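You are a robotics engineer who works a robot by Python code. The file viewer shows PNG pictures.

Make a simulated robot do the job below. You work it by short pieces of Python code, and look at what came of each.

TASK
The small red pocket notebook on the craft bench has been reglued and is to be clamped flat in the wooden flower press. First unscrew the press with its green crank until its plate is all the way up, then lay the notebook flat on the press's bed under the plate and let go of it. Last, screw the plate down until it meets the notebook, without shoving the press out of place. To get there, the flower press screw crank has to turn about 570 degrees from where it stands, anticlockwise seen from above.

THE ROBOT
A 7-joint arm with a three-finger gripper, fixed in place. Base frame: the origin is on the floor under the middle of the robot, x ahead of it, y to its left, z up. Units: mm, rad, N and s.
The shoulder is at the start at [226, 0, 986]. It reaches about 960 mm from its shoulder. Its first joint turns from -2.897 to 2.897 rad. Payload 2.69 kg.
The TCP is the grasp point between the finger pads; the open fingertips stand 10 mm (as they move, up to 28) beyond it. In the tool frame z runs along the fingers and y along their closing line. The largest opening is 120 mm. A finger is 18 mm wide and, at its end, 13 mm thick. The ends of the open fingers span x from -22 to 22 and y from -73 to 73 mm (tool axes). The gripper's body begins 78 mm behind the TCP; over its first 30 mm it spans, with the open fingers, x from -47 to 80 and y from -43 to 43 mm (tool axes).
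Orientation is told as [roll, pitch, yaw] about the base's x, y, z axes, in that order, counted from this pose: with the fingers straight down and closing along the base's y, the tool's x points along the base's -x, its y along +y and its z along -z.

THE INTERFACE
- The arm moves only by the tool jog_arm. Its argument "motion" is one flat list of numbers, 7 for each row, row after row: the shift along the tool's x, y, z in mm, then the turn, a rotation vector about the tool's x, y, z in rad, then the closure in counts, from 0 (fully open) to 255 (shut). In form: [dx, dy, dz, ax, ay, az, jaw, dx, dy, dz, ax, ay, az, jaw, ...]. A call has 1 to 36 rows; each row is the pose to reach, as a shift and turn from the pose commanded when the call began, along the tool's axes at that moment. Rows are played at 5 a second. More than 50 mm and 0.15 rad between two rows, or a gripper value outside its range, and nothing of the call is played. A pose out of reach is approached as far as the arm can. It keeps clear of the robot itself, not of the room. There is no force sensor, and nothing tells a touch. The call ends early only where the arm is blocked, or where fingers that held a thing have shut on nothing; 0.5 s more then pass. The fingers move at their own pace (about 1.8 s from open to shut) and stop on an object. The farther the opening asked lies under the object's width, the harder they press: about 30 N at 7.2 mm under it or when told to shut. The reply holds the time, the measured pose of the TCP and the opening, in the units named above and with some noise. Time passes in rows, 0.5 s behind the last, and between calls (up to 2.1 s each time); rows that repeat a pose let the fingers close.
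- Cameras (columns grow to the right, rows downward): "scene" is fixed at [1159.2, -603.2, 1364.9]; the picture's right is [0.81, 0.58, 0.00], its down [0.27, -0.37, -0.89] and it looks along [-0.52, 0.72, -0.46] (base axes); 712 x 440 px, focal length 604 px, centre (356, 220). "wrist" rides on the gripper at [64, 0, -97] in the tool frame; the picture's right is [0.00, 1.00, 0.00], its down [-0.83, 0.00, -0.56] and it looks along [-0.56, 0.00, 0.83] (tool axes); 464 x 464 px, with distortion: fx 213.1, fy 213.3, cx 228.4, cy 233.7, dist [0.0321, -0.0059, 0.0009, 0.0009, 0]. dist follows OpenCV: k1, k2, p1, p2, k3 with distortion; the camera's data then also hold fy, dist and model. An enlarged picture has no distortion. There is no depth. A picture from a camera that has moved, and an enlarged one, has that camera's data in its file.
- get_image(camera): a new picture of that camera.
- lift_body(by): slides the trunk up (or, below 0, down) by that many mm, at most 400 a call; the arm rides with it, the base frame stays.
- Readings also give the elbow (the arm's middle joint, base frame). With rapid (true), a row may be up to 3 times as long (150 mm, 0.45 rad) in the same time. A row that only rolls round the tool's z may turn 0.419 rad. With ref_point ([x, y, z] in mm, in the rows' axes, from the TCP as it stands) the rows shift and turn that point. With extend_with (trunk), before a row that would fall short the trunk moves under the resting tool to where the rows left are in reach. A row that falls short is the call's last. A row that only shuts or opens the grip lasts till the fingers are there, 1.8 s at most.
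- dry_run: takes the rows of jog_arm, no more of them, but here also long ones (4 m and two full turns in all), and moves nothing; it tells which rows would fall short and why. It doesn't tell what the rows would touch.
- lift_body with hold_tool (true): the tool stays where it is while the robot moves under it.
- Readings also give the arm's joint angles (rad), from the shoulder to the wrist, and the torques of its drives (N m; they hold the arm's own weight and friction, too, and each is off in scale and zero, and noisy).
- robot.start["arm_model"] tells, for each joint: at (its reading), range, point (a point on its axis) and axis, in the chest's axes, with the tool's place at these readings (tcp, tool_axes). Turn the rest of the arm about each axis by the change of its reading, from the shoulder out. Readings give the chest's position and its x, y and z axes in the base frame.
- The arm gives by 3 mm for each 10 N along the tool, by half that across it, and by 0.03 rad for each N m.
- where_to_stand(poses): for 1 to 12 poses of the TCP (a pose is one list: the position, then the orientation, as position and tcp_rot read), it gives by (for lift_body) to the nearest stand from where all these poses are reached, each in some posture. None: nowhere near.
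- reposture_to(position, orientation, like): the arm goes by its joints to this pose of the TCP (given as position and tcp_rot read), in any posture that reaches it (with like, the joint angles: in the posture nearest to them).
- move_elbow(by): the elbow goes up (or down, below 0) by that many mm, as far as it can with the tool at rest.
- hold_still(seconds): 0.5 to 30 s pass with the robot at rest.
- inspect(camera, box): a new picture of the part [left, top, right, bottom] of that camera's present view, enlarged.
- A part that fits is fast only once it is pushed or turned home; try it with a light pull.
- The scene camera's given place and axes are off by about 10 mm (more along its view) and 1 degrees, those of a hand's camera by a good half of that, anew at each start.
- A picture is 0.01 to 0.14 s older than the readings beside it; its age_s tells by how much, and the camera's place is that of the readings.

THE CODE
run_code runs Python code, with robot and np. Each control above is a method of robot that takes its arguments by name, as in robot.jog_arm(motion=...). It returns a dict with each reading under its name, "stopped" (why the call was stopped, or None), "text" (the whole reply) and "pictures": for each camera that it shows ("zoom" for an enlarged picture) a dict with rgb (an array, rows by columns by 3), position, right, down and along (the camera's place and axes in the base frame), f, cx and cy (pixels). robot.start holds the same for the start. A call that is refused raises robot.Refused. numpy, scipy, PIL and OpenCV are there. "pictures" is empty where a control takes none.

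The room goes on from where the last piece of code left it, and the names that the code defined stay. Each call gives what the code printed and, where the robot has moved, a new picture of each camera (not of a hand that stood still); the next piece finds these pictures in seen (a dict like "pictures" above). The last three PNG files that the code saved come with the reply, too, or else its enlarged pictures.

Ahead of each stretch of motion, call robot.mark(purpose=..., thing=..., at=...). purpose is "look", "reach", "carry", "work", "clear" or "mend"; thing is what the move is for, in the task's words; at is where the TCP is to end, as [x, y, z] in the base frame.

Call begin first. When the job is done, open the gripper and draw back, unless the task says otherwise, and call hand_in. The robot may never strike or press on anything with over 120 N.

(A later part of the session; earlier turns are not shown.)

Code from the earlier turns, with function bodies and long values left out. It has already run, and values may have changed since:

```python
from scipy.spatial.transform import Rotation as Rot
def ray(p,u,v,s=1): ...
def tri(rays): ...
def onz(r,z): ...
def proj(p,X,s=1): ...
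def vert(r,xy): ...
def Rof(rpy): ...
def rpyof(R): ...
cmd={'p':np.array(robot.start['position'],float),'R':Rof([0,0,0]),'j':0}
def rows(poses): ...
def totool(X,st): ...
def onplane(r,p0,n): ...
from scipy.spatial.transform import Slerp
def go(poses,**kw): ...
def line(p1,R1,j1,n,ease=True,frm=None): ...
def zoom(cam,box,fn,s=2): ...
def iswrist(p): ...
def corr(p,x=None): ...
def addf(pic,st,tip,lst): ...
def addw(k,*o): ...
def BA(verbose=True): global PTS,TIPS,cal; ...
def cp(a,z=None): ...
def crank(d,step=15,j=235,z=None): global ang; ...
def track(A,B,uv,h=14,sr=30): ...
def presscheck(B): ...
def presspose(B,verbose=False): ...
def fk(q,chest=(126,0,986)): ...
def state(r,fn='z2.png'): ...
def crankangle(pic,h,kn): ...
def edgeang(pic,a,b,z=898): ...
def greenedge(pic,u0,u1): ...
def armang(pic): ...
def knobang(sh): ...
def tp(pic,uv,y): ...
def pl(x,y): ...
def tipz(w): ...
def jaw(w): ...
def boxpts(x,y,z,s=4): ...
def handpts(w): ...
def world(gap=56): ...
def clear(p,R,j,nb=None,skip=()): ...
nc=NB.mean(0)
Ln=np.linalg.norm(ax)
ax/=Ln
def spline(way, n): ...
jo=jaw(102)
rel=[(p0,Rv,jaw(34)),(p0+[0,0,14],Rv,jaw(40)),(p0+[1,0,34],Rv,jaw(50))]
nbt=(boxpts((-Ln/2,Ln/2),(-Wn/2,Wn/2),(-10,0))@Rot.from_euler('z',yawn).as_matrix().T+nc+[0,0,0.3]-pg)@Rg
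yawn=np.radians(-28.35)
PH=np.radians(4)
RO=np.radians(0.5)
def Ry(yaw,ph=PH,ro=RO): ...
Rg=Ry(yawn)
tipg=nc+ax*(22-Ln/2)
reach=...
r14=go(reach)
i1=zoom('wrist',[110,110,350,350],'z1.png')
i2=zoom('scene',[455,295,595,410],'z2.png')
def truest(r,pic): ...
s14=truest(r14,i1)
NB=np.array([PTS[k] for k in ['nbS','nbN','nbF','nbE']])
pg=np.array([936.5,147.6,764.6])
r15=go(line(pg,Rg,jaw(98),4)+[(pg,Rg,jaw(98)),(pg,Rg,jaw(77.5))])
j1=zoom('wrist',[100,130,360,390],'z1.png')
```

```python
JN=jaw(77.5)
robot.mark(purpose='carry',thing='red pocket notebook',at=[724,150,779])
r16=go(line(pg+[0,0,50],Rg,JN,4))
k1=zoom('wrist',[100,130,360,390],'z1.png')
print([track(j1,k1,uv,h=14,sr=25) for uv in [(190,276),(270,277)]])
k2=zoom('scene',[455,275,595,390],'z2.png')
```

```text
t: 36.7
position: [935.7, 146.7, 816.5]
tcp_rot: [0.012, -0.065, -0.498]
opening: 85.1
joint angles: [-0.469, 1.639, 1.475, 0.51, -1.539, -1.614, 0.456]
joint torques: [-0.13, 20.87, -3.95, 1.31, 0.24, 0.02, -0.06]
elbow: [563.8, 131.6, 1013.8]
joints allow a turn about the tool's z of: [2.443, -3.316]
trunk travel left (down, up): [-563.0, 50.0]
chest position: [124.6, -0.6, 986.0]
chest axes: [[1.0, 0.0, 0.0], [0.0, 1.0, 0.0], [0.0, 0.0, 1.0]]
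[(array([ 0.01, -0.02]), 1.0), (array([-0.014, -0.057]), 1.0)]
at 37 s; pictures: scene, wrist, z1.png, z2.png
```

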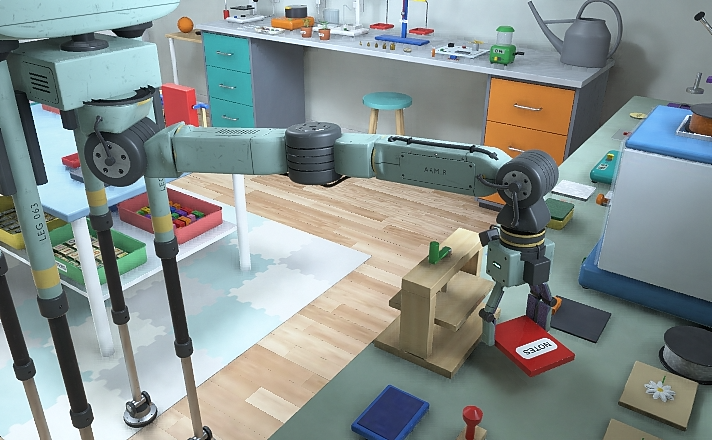

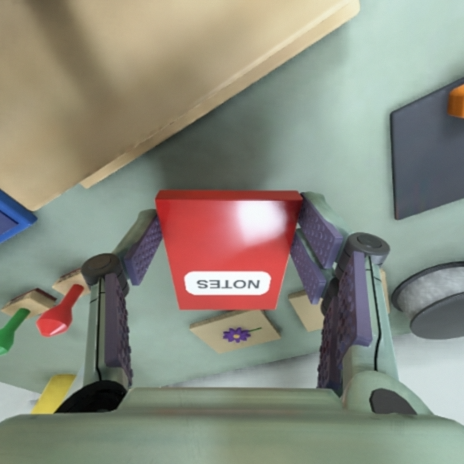

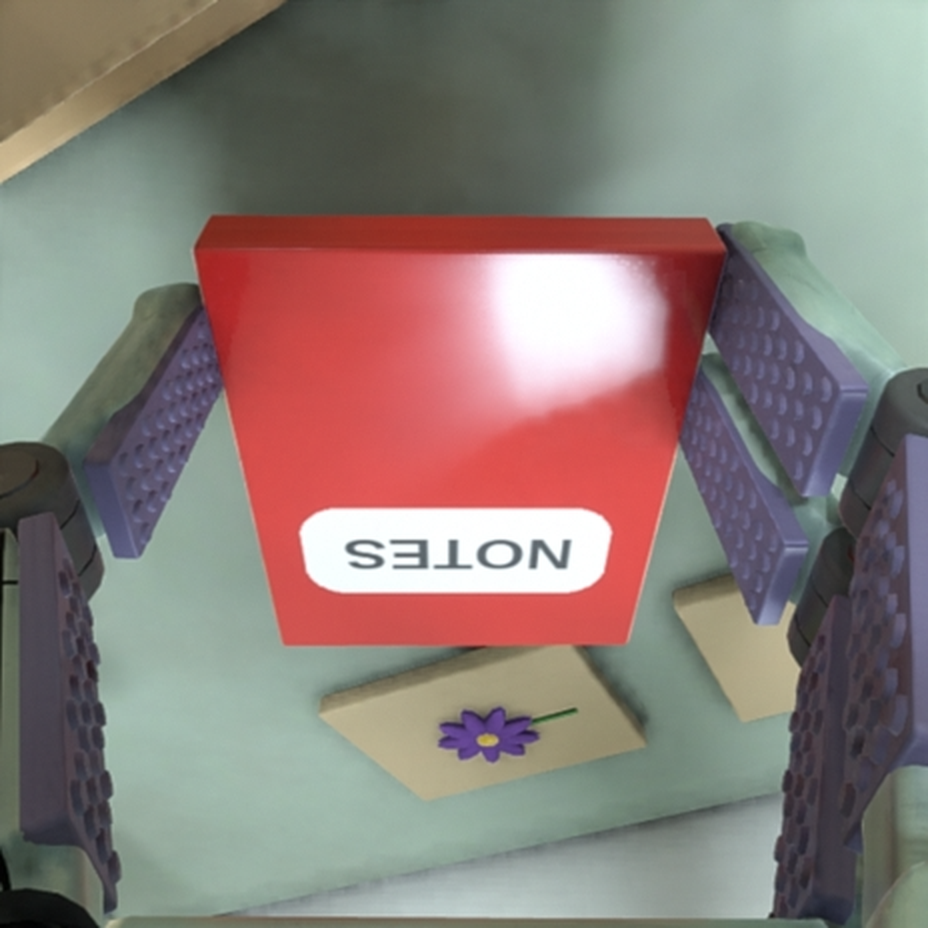

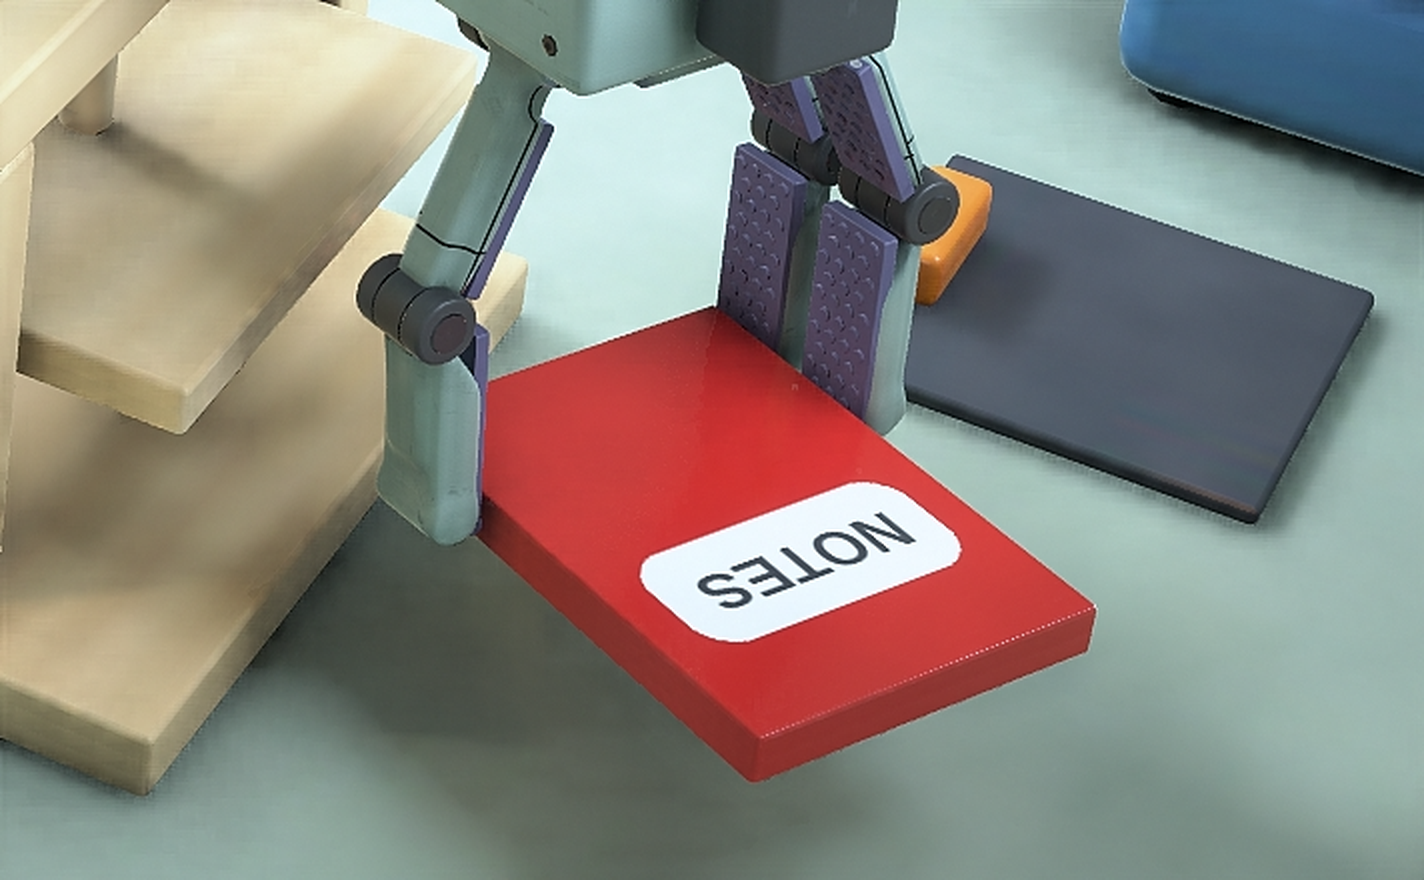

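```python
yp=np.radians(1.1);Rp=Ry(yp)
carry=spline([([927,149,868],Ry(yawn,PH*1.3),JN),([902,151,928],Ry(yawn*0.85,PH*1.5),JN),([862,152,974],Ry(yawn*0.6,PH*1.2),JN),([800,152,988],Ry(yawn*0.3),JN),([728,152,984],Rp,JN),([670,150,948],Rp,JN),([645,149,880],Rp,JN),([644,148.5,822],Rp,JN),([658,148.5,796],Rp,JN),([685,149,790],Rp,JN)],22)
print(min(clear(p,R,j,nbt)[0] for p,R,j in carry),max(np.linalg.norm(p-R[:,2]*235.4-[225,0,986]) for p,R,j in carry))
d=robot.dry_run(motion=rows(carry))['text'];print(d)
if d.startswith('every'):
    r17=go(carry);print(np.array(r17['position'])-cmd['p'])
    l1=zoom('wrist',[70,110,390,430],'z1.png')
    l2=zoom('scene',[320,230,500,385],'z2.png')
```

```text
(10.2, 'nb', 'bed') 714.2918253511906
every row is in reach
t: 41.5
position: [686.4, 147.4, 789.2]
tcp_rot: [0.01, -0.068, 0.019]
opening: 85.1
joint angles: [-1.283, 1.623, 1.51, 1.93, -1.59, -1.562, -0.668]
joint torques: [-0.44, 13.71, -8.18, 0.52, 0.24, 0.08, -0.06]
elbow: [362.0, 334.7, 1007.9]
joints allow a turn about the tool's z of: [3.665, -2.269]
trunk travel left (down, up): [-563.0, 50.0]
chest position: [124.6, -0.0, 986.1]
chest axes: [[1.0, 0.0, 0.0003], [0.0, 1.0, 0.0], [-0.0003, 0.0, 1.0]]
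[ 1.4 -1.6 -0.8]
at 41 s; pictures: scene, wrist, z1.png, z2.png
```

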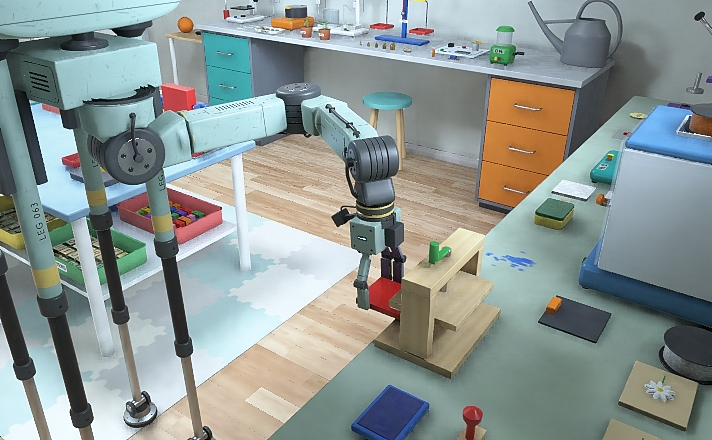

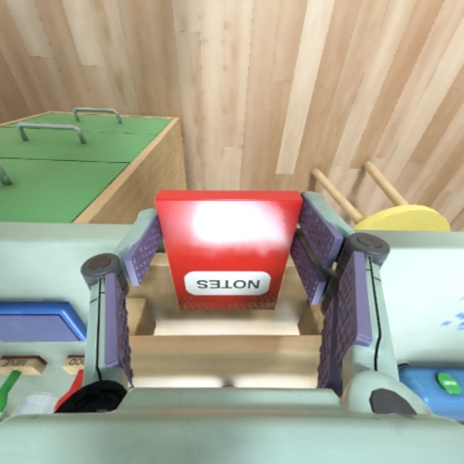

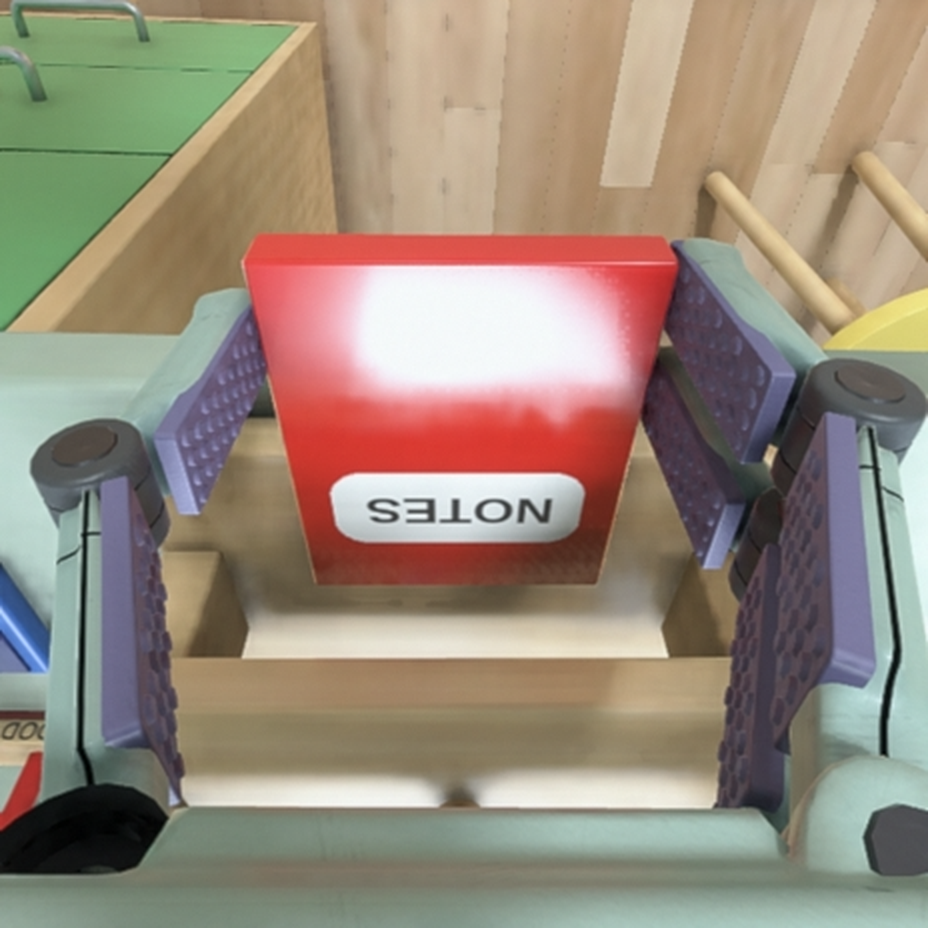

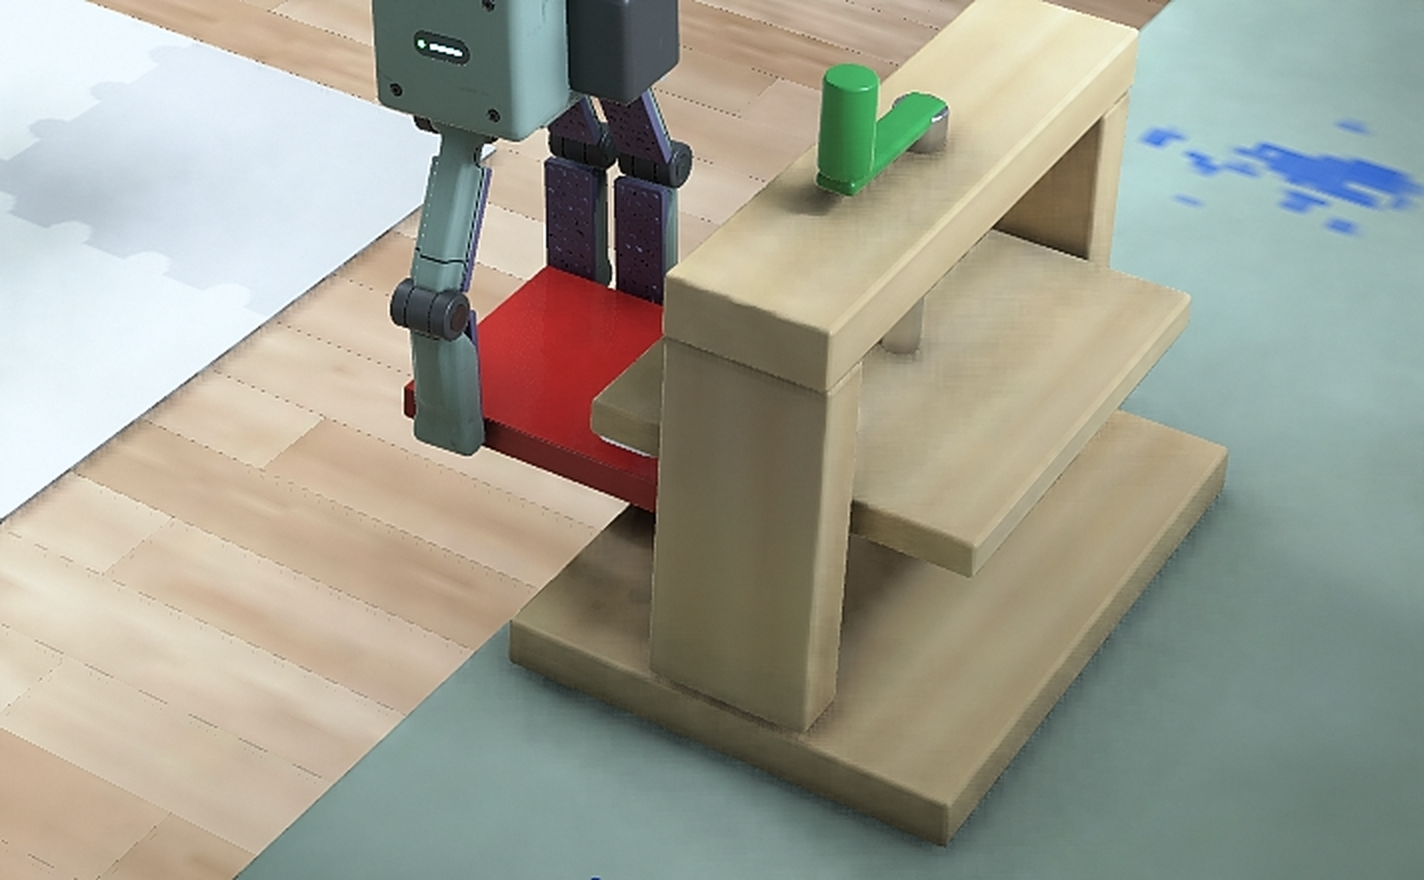

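```python
s17=truest(r17,l1);s15=truest(r15,j1);print(s17['position'],s15['position'])
q=corr(l1)
print('plate low edge',onz(ray(q,250,658,2),810.6),onz(ray(q,660,658,2),810.6))
print('plate top edge',onz(ray(q,250,706,2),821),onz(ray(q,660,706,2),821))
print('bed edge',onz(ray(q,260,453,2),754.9),onz(ray(q,645,455,2),754.9),'bottom',onz(ray(q,260,418,2),741.1))
print('posts',onz(ray(q,220,551,2),754.9),onz(ray(q,249,625,2),754.9),onz(ray(q,690,552,2),754.9),onz(ray(q,663,626,2),754.9))
ztop=751.3+s17['position'][2]-s15['position'][2]
N=np.array([onz(ray(q,*uv,2),ztop) for uv in [(243,263),(678,265),(598,585),(316,585)]]);print(N,N.mean(0))
print(tri([ray(q,243,263,2),ray(corr(l2),405,388,2)]),tri([ray(q,678,265,2),ray(corr(l2),549,266,2)]))
print(clear(np.array([723,150,779.]),Rp,JN,nbt),clear(np.array([723,150,779.]),Rp,jaw(105)))
```

```text
[685.843 147.504 790.247] [934.987 147.511 765.04 ]
plate low edge [751.539 100.409 810.6  ] [751.328 196.346 810.6  ]
plate top edge [751.981 102.863 821.   ] [752.317 193.784 821.   ]
bed edge [742.253  91.317 754.9  ] [741.034 204.39  754.9  ] bottom [741.395  88.267 741.1  ]
posts [790.202  70.294 754.9  ] [837.716  71.851 754.9  ] [788.859 230.633 754.9  ] [837.557 232.825 754.9  ]
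[[667.035 105.145 776.507]
 [665.245 188.754 776.507]
 [775.012 192.124 776.507]
 [775.796 107.458 776.507]] [720.772 148.37  776.507]
(array([668.234, 104.71 , 774.814]), [0.3, 0.3]) (array([666.503, 189.776, 774.408]), [0.1, 0.1])
[(-0.8, 'nb', 'bed'), (4.0, 'double', 'plate'), (4.6, 'double', 'bed')] [(4.2, 'double', 'plate'), (10.7, 'double', 'bed'), (11.2, 'single', 'bed')]
at 41 s; pictures: none, as the robot has not moved
```

```python
pp=np.array([722.3,150.6,778.8])
r18=go([([695,149.5,789],Rp,JN),([708,150,787.5],Rp,JN),([718,150.5,785.5],Rp,JN),([722.3,150.6,783],Rp,JN),([722.3,150.6,780.5],Rp,JN),(pp,Rp,JN)]);print(np.array(r18['position'])-cmd['p'])
m1=zoom('wrist',[70,110,390,430],'z1.png');print(truest(r18,m1)['position'],[track(l1,m1,uv,h=14,sr=25) for uv in [(195,255),(265,255)]])
m2=zoom('scene',[345,250,465,360],'z2.png')
g1,sh2,th2=state(r18,'z3.png')
```

```text
t: 42.8
position: [722.6, 152.1, 781.3]
tcp_rot: [0.012, -0.073, 0.016]
opening: 85.1
joint angles: [-1.201, 1.602, 1.524, 1.799, -1.562, -1.557, -0.618]
joint torques: [-0.82, 13.27, -6.78, 0.74, 0.31, -0.06, -0.05]
elbow: [390.4, 323.2, 997.0]
joints allow a turn about the tool's z of: [3.491, -2.269]
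trunk travel left (down, up): [-563.0, 50.0]
chest position: [124.6, -0.1, 986.1]
chest axes: [[1.0, 0.0, 0.0003], [0.0, 1.0, 0.0001], [-0.0003, -0.0001, 1.0]]
[0.3 1.5 2.5]
[723.41  151.297 780.9  ] [(array([-0.034, -0.026]), 0.99), (array([ 0.021, -0.075]), 0.99)]
press shift [0.456 0.944] yaw 0.73 3 | fk [721.02  151.504 779.525] err [-1.28   0.904  0.725] | tcp about hub: r 87.8 ang 179.5
at 43 s; pictures: scene, wrist, z1.png, z2.png, z3.png
```

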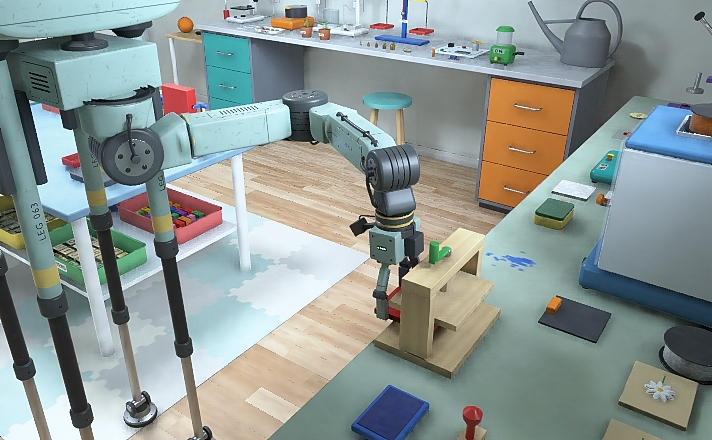

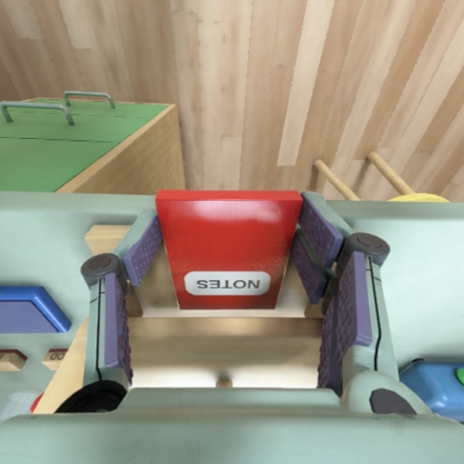

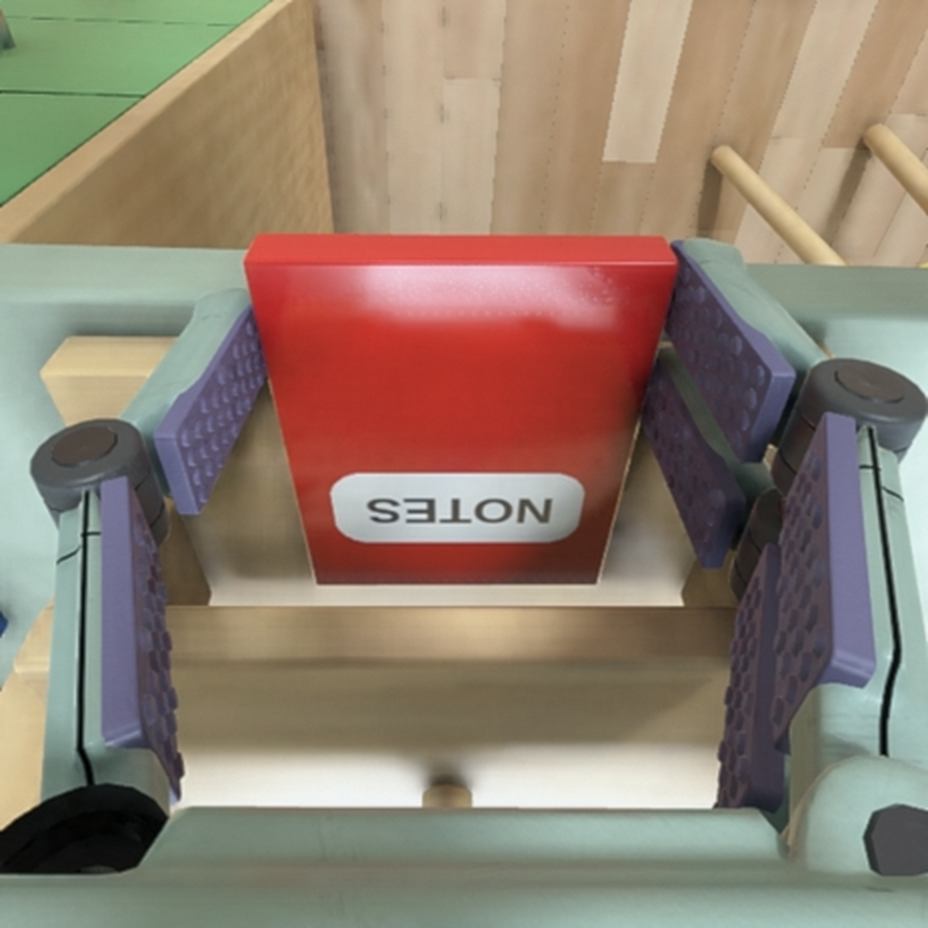

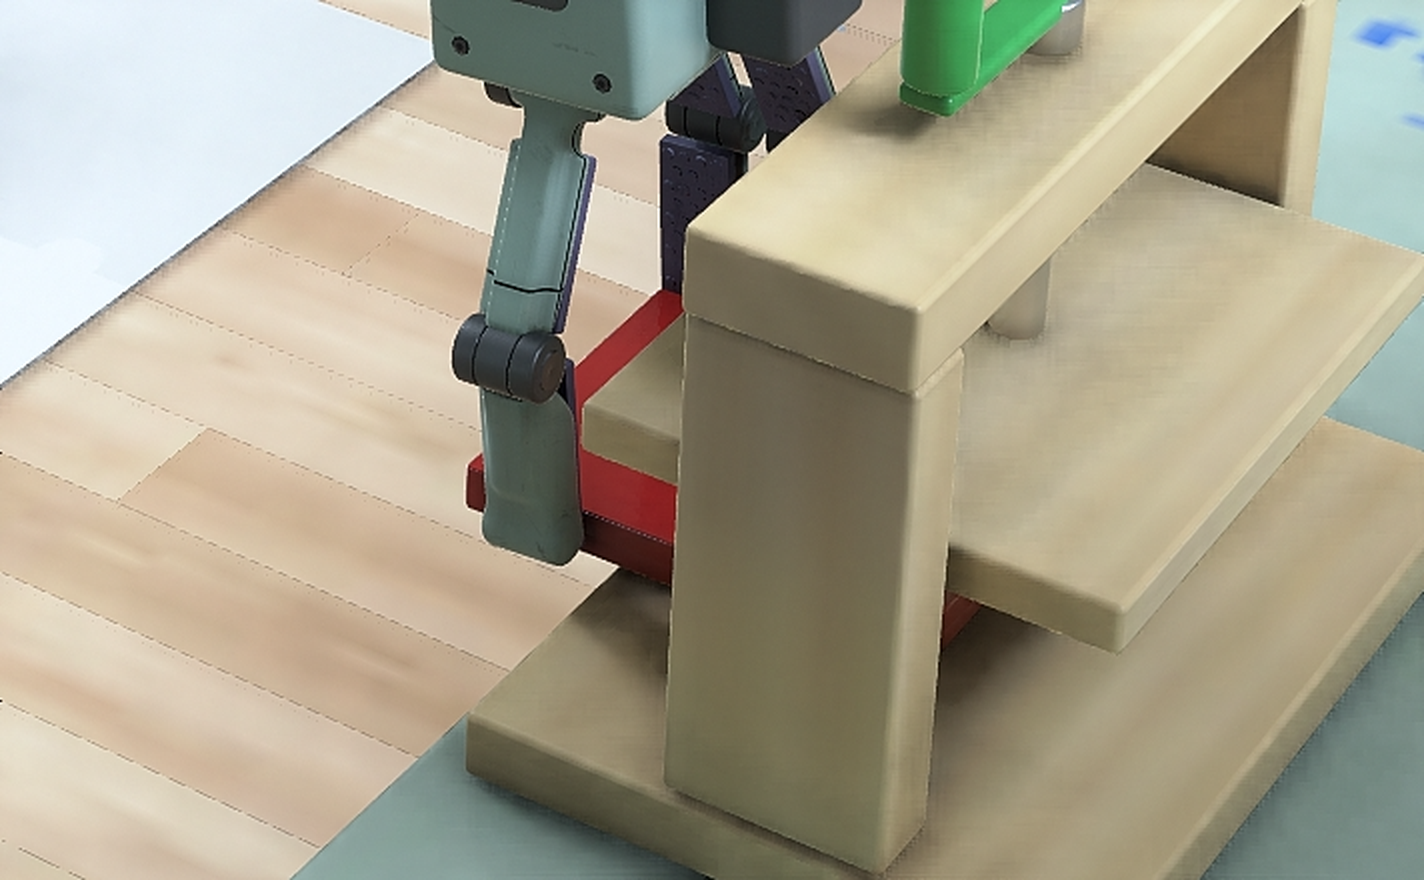

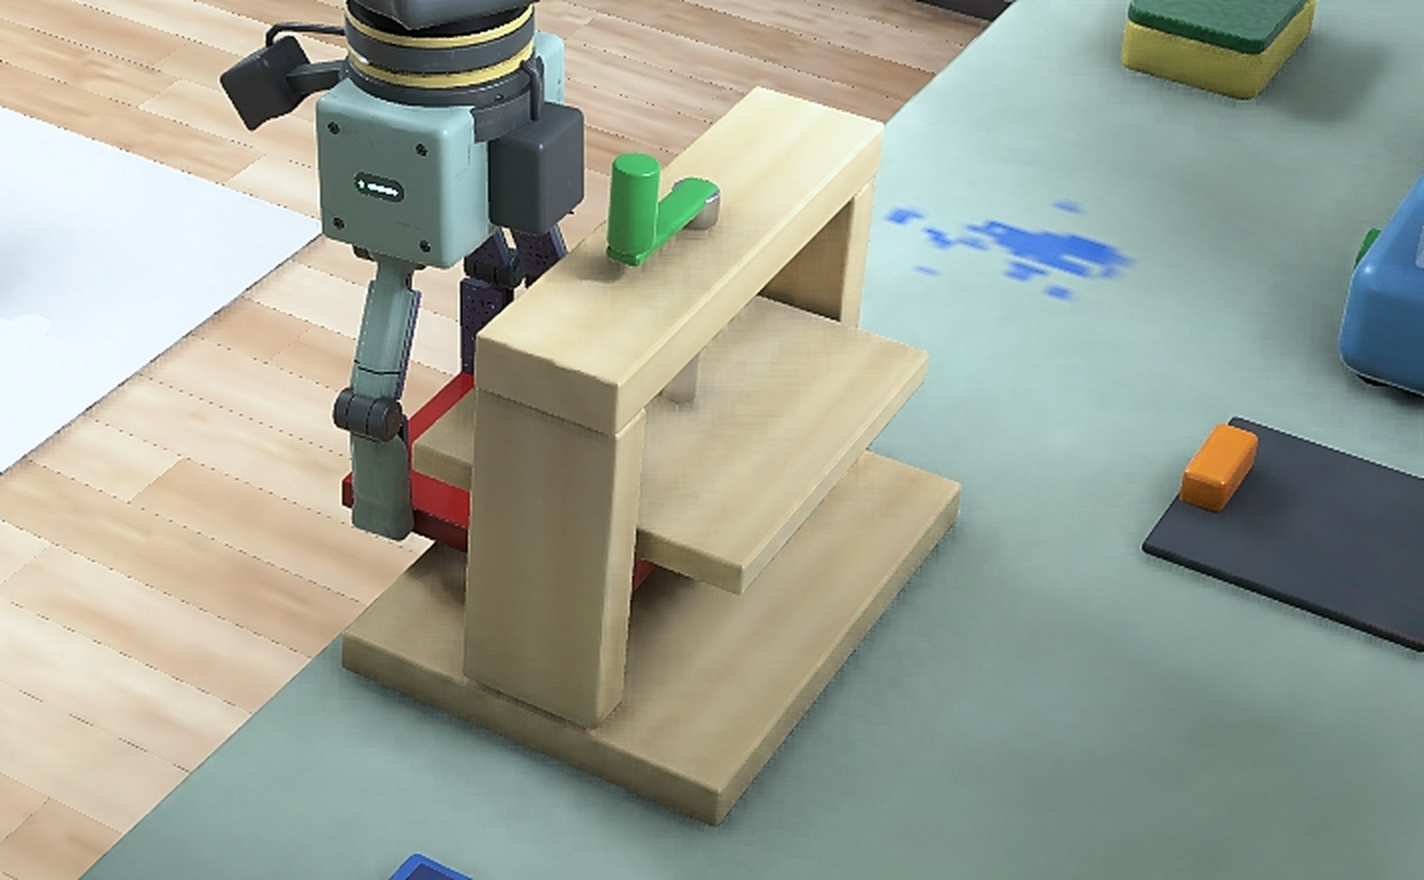

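```python
q=corr(m1);X,e=tri([ray(q,243,263,2),ray(corr(m2),468,466,2)]);print(X,e,vert(ray(corr(m2),468,505,2),X))
print('bed corner',tri([ray(q,39,374,2),ray(corr(m2),467,715,2)]))
N=np.array([onz(ray(q,*uv,2),X[2]) for uv in [(243,263),(678,265),(598,585),(316,585)]]);print(N,N.mean(0))
sh,th=np.array([0.35,0.97]),1.0
NBX=[-51.5]
def world(gap=55.7):
    c=np.array([810.1,150.5])+sh
    W={'bed':((0,0,748),(69.3,100,6.9)),'plate':((0,0,754.9+gap+5.2),(59.3,74.5,5.2)),'post1':((0,-90,812),(24.3,10,59)),'post2':((0,90,812),(24.3,10,59)),'beam':((0.2,-0.7,880.2),(24.5,100,9.2)),'knob':((0,-46.3,916),(7.5,7.5,15.5)),'arm':((0,-24,896),(8,31,7)),'bench':((260,0,721.1),(339,600,20))}
    if NBX: W['book']=((NBX[0],0,760),(54,42.3,5.1))
    return c,W
wp=45;psi=np.arctan2(13,wp+13);PU=np.radians(72)
Ru=Rof([0,-PU,yp])@Rot.from_euler('z',psi).as_matrix()
cpt=np.array([6.5,0,27.2]);print([Ru@np.array(v) for v in [(13,wp/2+6.5,27.2),(0,-wp/2-6.5,27.2)]])
def pu(lx,dz=0.5): return np.array([810.45+lx*np.cos(yp),151.5+lx*np.sin(yp),765.1+dz])-Ru@cpt
pl0=pp+[0,0,-0.8]
rel=[(pl0,Rp,JN),(pl0,Rp,jaw(100))]
sl=Slerp([0,1],Rot.from_matrix([Rp,Ru]))
back=spline([None,rel[-1],([697,150,779],sl(0.06).as_matrix(),jaw(100)),([668,149.5,780],sl(0.25).as_matrix(),jaw(100)),([660,149,781],sl(0.5).as_matrix(),jaw(90)),(pu(-122),Ru,jaw(wp))],13)
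for p,R,j in rel[1:]+back: print(p,round(120-j*120/255),clear(p,R,j))
NBX=[]
for lx in [-105,-80,-65,-54]: print(lx,pu(lx),clear(pu(lx),Ru,jaw(wp)))
print(robot.dry_run(motion=rows(rel+back+[(pu(-54),Ru,jaw(wp))]))['text'])
rr=np.array(rows(rel+back)).reshape(-1,7);print(np.linalg.norm(np.diff(rr[:,3:6],axis=0),axis=1))
```

```text
[704.775 108.919 766.625] [0.1, 0.1] [705.092 109.118 756.377]
bed corner (array([743.346,  50.491, 754.834]), [0.0, 0.0])
[[704.686 108.861 766.625]
 [702.796 192.729 766.625]
 [813.393 196.363 766.625]
 [814.301 111.178 766.625]] [758.794 152.283 766.625]
[array([ 23.307,  31.594, -14.437]), array([ 24.448, -27.834, -14.437])]
[722.3 150.6 778. ] 100 [(6.2, 'double', 'plate'), (6.8, 'double', 'bed'), (6.9, 'single', 'book')]
[701.3   150.092 778.838] 100 [(6.9, 'single', 'book'), (8.3, 'double', 'book'), (18.2, 'double', 'bed')]
[686.686 149.822 779.342] 100 [(8.3, 'double', 'book'), (9.7, 'single', 'book'), (31.0, 'double', 'bed')]
[674.497 149.643 779.707] 100 [(9.9, 'double', 'book'), (19.4, 'single', 'book'), (41.5, 'double', 'bench')]
[667.265 149.469 780.064] 100 [(14.5, 'double', 'book'), (25.5, 'single', 'book'), (48.2, 'double', 'bench')]
[663.051 149.293 780.539] 98 [(17.8, 'double', 'book'), (28.2, 'single', 'book'), (52.4, 'double', 'bed')]
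[660.401 149.113 780.932] 93 [(20.1, 'double', 'book'), (28.7, 'single', 'book'), (54.8, 'double', 'bed')]
[660.004 148.881 780.999] 87 [(21.5, 'double', 'book'), (26.9, 'single', 'book'), (55.6, 'double', 'bed')]
[660.105 148.611 780.978] 81 [(22.2, 'double', 'book'), (24.7, 'single', 'book'), (56.2, 'double', 'bed')]
[660.463 148.32  780.903] 73 [(21.8, 'double', 'book'), (22.3, 'single', 'book'), (55.5, 'single', 'bench')]
[661.158 148.025 780.757] 66 [(20.0, 'single', 'book'), (20.7, 'double', 'book'), (53.9, 'single', 'bench')]
[662.167 147.743 780.546] 58 [(18.2, 'single', 'book'), (19.1, 'double', 'book'), (52.2, 'single', 'bench')]
[663.372 147.489 780.294] 51 [(16.7, 'single', 'book'), (17.2, 'double', 'book'), (50.1, 'single', 'bench')]
[664.595 147.278 780.037] 45 [(15.3, 'single', 'book'), (15.4, 'double', 'book'), (47.9, 'single', 'bench')]
-105 [681.592 147.604 780.037] [(32.2, 'double', 'bench'), (32.2, 'single', 'bench'), (36.1, 'double', 'plate')]
-80 [706.588 148.084 780.037] [(12.9, 'single', 'bed'), (13.0, 'double', 'bed'), (14.6, 'double', 'plate')]
-65 [721.585 148.372 780.037] [(0.8, 'double', 'bed'), (0.8, 'single', 'bed'), (9.1, 'double', 'plate')]
-54 [732.583 148.583 780.037] [(0.8, 'double', 'bed'), (0.8, 'single', 'bed'), (5.6, 'double', 'plate')]
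every row is in reach
[0.    0.055 0.072 0.089 0.101 0.109 0.115 0.117 0.115 0.109 0.1   0.088
 0.074 0.059]
at 43 s; pictures: scene, wrist
```

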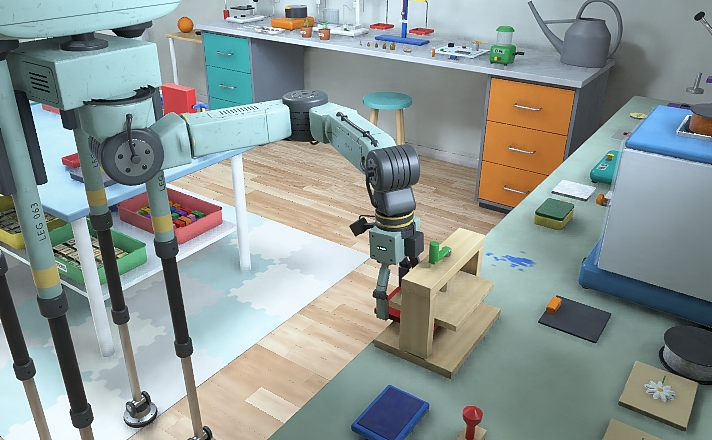

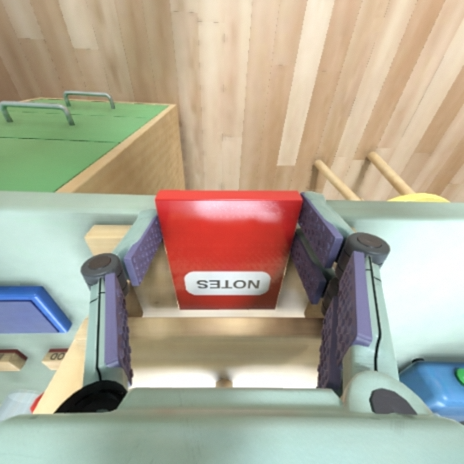

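```python
PU=np.radians(76);Ru=Rof([0,-PU,yp-np.radians(0.8)])@Rot.from_euler('z',psi).as_matrix()
print([Ru@np.array(v) for v in [(13,wp/2+6.5,27.2),(0,-wp/2-6.5,27.2)]])
Ru=Rof([0,-PU,yp])@Rot.from_euler('z',psi).as_matrix()
NBX=[];print(clear(pu(-54,3),Ru,jaw(wp)));NBX=[-51.5]
pl0=pp+[0,0,-1.7]
rel=[(pl0,Rp,JN),(pl0,Rp,JN),(pl0,Rp,jaw(100))]
sl=Slerp([0,1],Rot.from_matrix([Rp,Ru]))
back=spline([None,rel[-1],([697,150,778],sl(0.06).as_matrix(),jaw(100)),([668,149.5,779],sl(0.25).as_matrix(),jaw(100)),([660,149,780],sl(0.5).as_matrix(),jaw(90)),(pu(-120,2),Ru,jaw(wp))],13)
print(min(clear(p,R,j)[0] for p,R,j in back))
r19=go(rel)
n0=zoom('wrist',[70,110,390,430],'z3.png');tt=[track(l1,n0,uv,h=14,sr=25) for uv in [(195,255),(265,255)]];print(tt)
if max(np.linalg.norm(t[0]) for t in tt)<5:
    robot.mark(purpose='reach',thing='end of the red pocket notebook',at=[float(x) for x in back[-1][0]])
    r20=go(back);print(np.array(r20['position'])-cmd['p'],Rot.from_matrix(Rof(r20['tcp_rot']).T@Ru).as_rotvec())
    n1=zoom('wrist',[70,60,390,380],'z1.png')
    n2=zoom('scene',[325,255,445,365],'z2.png')
```

```text
[array([ 24.694,  31.271, -12.735]), array([ 25.005, -28.167, -12.735])]
[(3.2, 'double', 'bed'), (3.2, 'single', 'bed'), (4.4, 'double', 'plate')]
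(6.9, 'single', 'book')
t: 43.9
position: [722.6, 151.5, 776.9]
tcp_rot: [0.006, -0.072, 0.018]
opening: 98.9
joint angles: [-1.203, 1.602, 1.536, 1.801, -1.564, -1.543, -0.618]
joint torques: [-0.2, 14.37, -8.14, 0.5, 0.21, -0.1, 0.03]
elbow: [388.4, 324.4, 999.6]
joints allow a turn about the tool's z of: [3.491, -2.269]
trunk travel left (down, up): [-563.0, 50.0]
chest position: [126.8, 1.0, 988.1]
chest axes: [[1.0, 0.0, -0.0001], [0.0, 1.0, 0.0], [0.0001, 0.0, 1.0]]
[(array([0.039, 6.223]), 0.98), (array([1.064, 6.523]), 0.98)]
at 44 s; pictures: scene, wrist, z3.png
```

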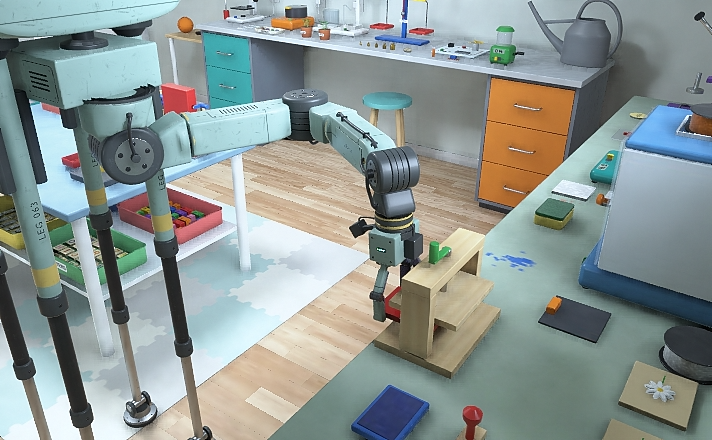

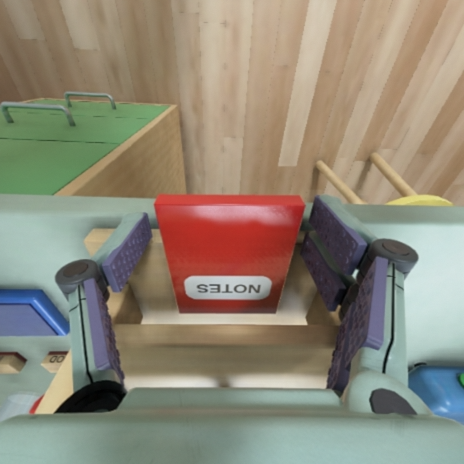

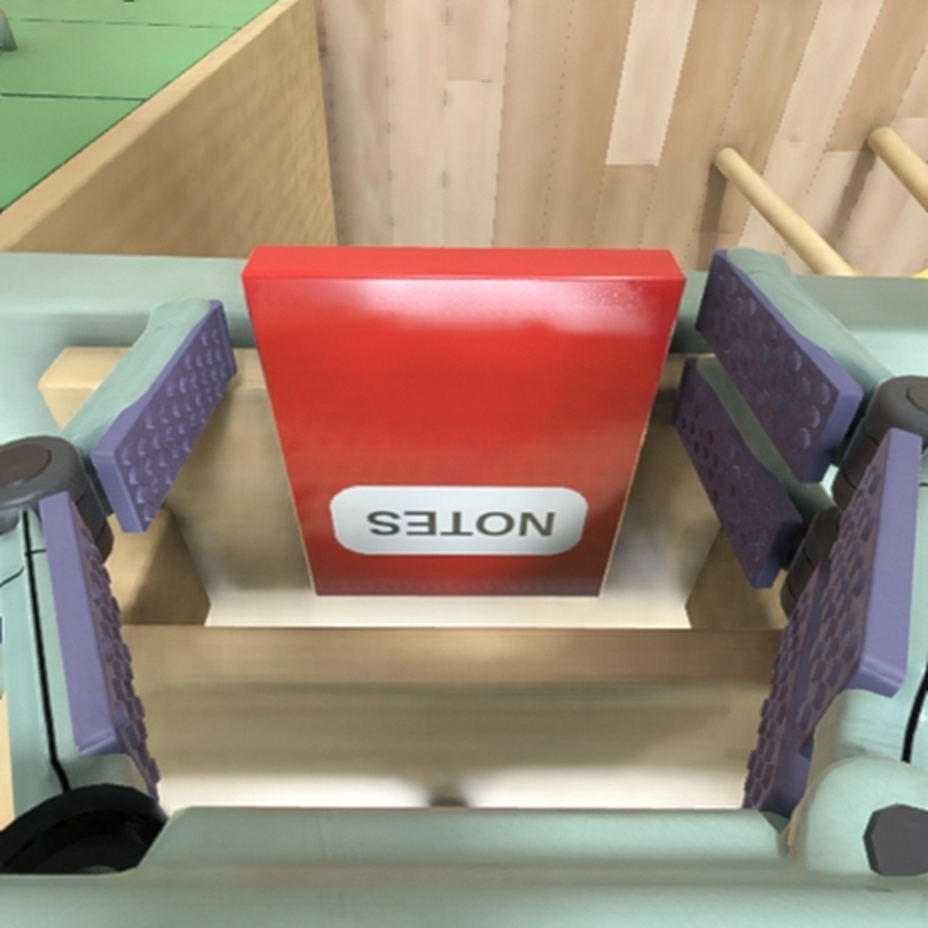

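```python
robot.mark(purpose='reach',thing='end of the red pocket notebook',at=[float(x) for x in back[-1][0]])
r20=go(back);print(np.array(r20['position'])-cmd['p'],Rot.from_matrix(Rof(r20['tcp_rot']).T@Ru).as_rotvec())
n1=zoom('wrist',[90,90,370,370],'z1.png')
n2=zoom('scene',[325,255,445,365],'z2.png')
g1,sh2,th2=state(r20,'z3.png')
```

```text
t: 47.0
position: [664.4, 147.3, 780.8]
tcp_rot: [0.723, -1.24, -0.727]
opening: 45.3
joint angles: [-2.066, 1.065, 2.004, 2.499, -0.042, -0.658, -0.691]
joint torques: [-0.65, 6.9, -5.13, 7.19, 0.8, 0.74, 0.0]
elbow: [107.3, 286.5, 800.0]
joints allow a turn about the tool's z of: [2.967, 0.0]
trunk travel left (down, up): [-563.0, 50.0]
chest position: [124.6, 0.8, 985.8]
chest axes: [[1.0, 0.0, 0.0], [0.0, 1.0, 0.0], [0.0, 0.0, 1.0]]
[-1.246  0.002  0.965] [ 0.004 -0.003 -0.002]
press shift [0.245 1.012] yaw 0.87 3 | fk [664.132 148.048 780.641] err [-1.514  0.751  0.806] | tcp about hub: r 145.2 ang 181.4
at 47 s; pictures: scene, wrist, z1.png, z2.png, z3.png
```

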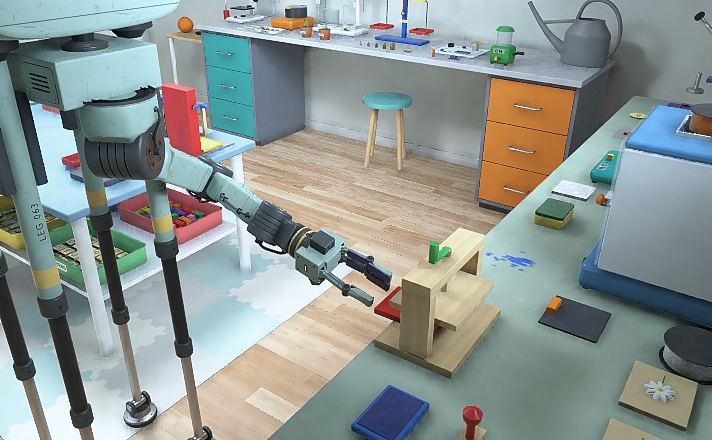

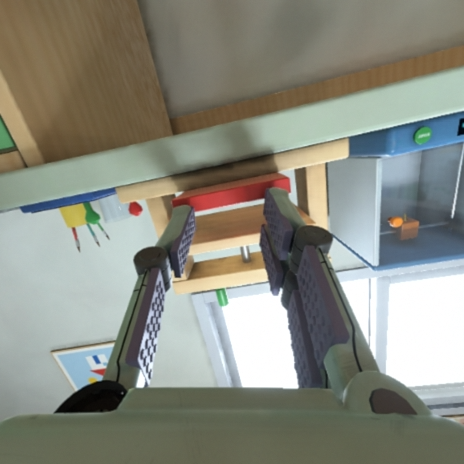

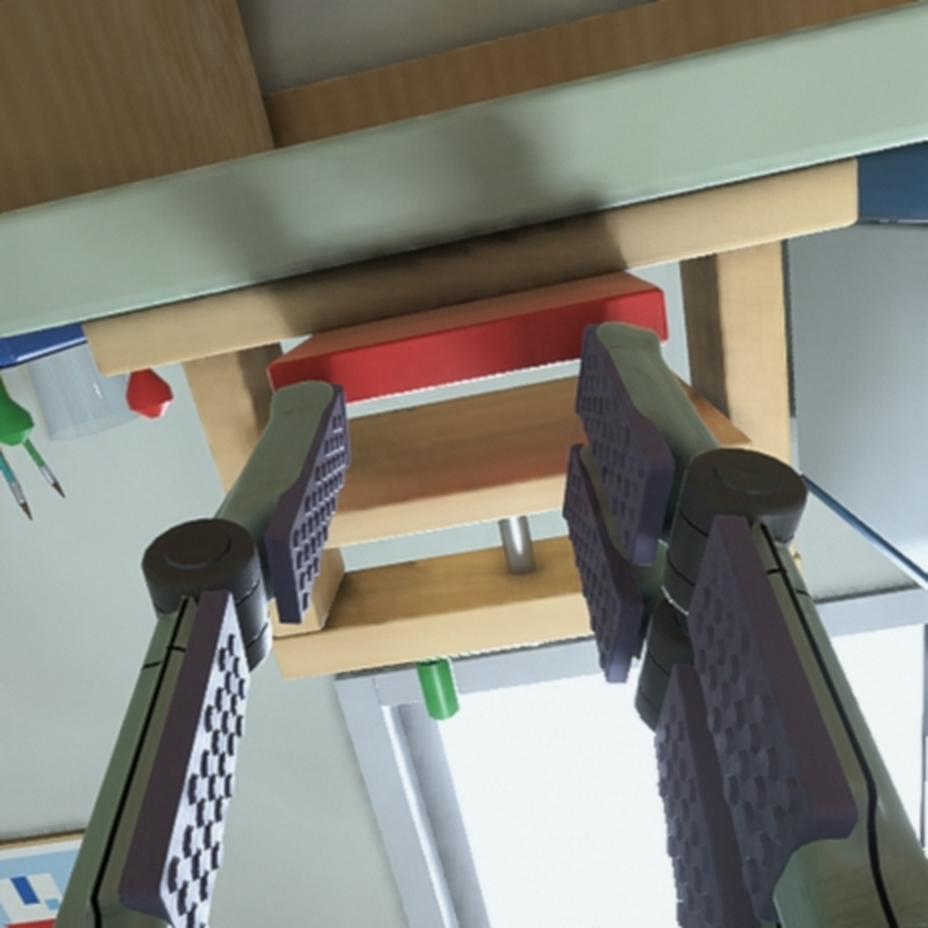

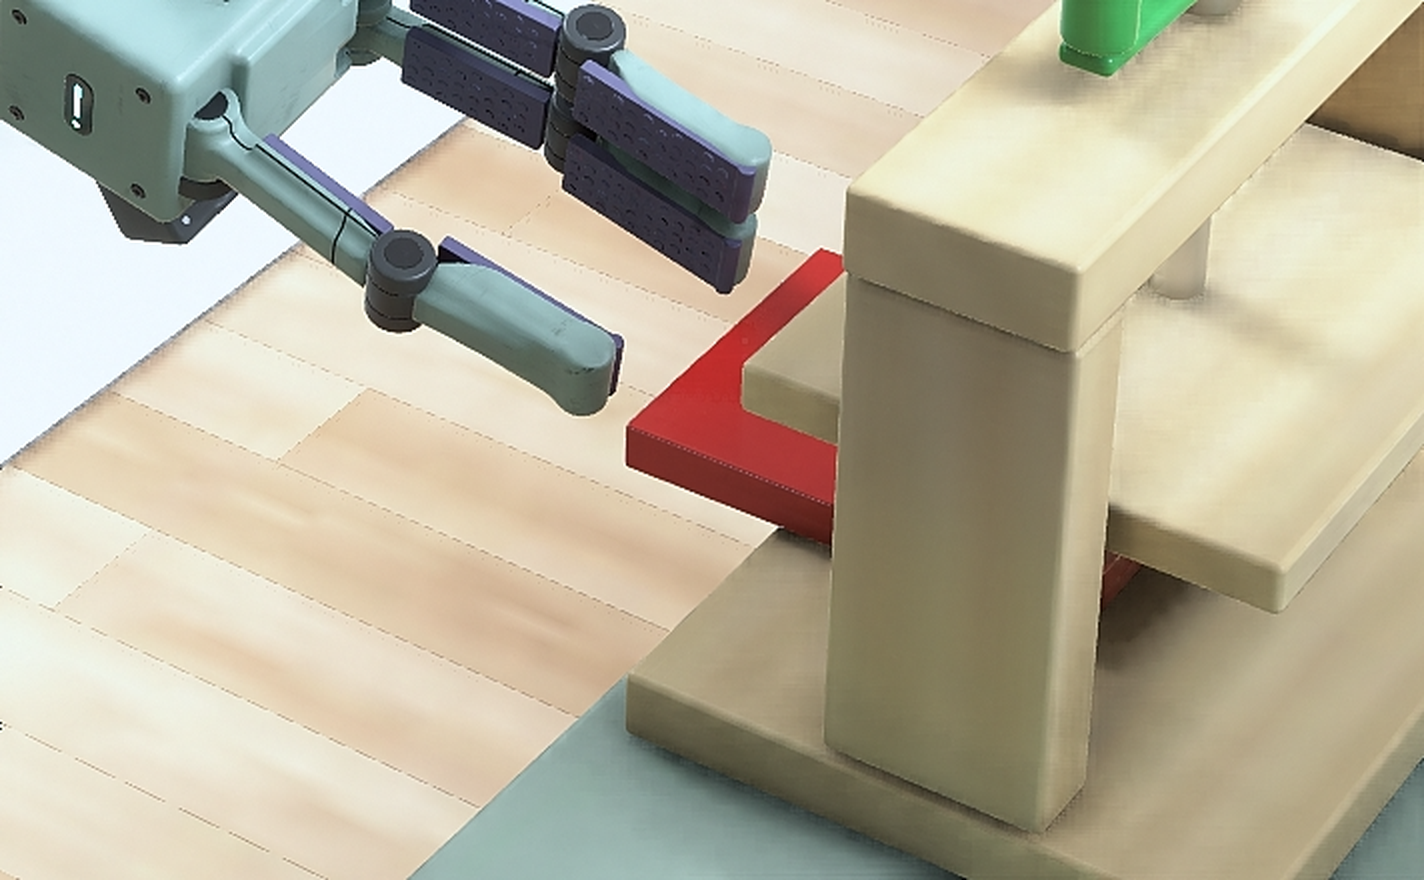

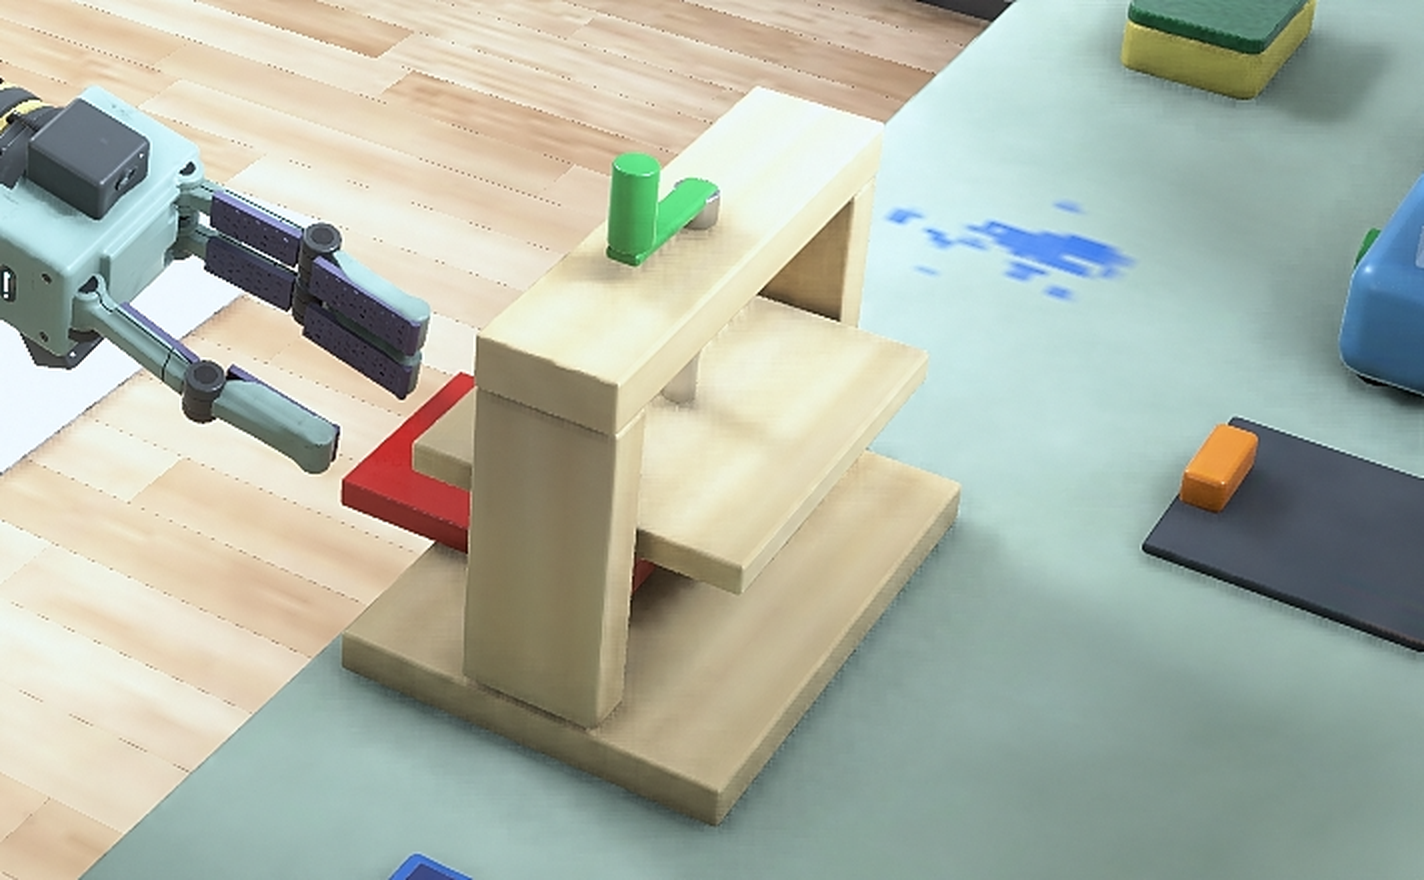

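```python
q=corr(n1);q2=corr(n2)
for nm,a,b in [('dbl low',(586,326),(722,294)),('dbl top',(563,510),(745,171)),('single low',(343,386),(616,395)),('nb bottom -y',(268,366),(626,464)),('nb top +y',(668,338),(821,248)),('bed top',(102,377),(626,677))]: print(nm,*tri([ray(q,*a,2),ray(q2,*b,2)]))
print([np.array(r20['position'])+Rof(r20['tcp_rot'])@v for v in [(22,22.6,27),(-22,22.6,27),(9,-22.6,27)]])
```

```text
dbl low [687.294 175.462 757.784] [0.3, 0.3]
dbl top [697.16  166.758 798.151] [0.7, 0.7]
single low [690.294 127.621 759.616] [1.4, 1.4]
nb bottom -y [703.852 110.625 755.66 ] [0.4, 0.4]
nb top +y [702.357 193.422 766.267] [0.0, 0.0]
bed top [743.494  51.682 754.804] [1.4, 1.4]
[array([685.937, 174.732, 758.274]), array([696.615, 165.233, 799.888]), array([687.699, 127.803, 760.856])]
at 47 s; pictures: none, as the robot has not moved
```

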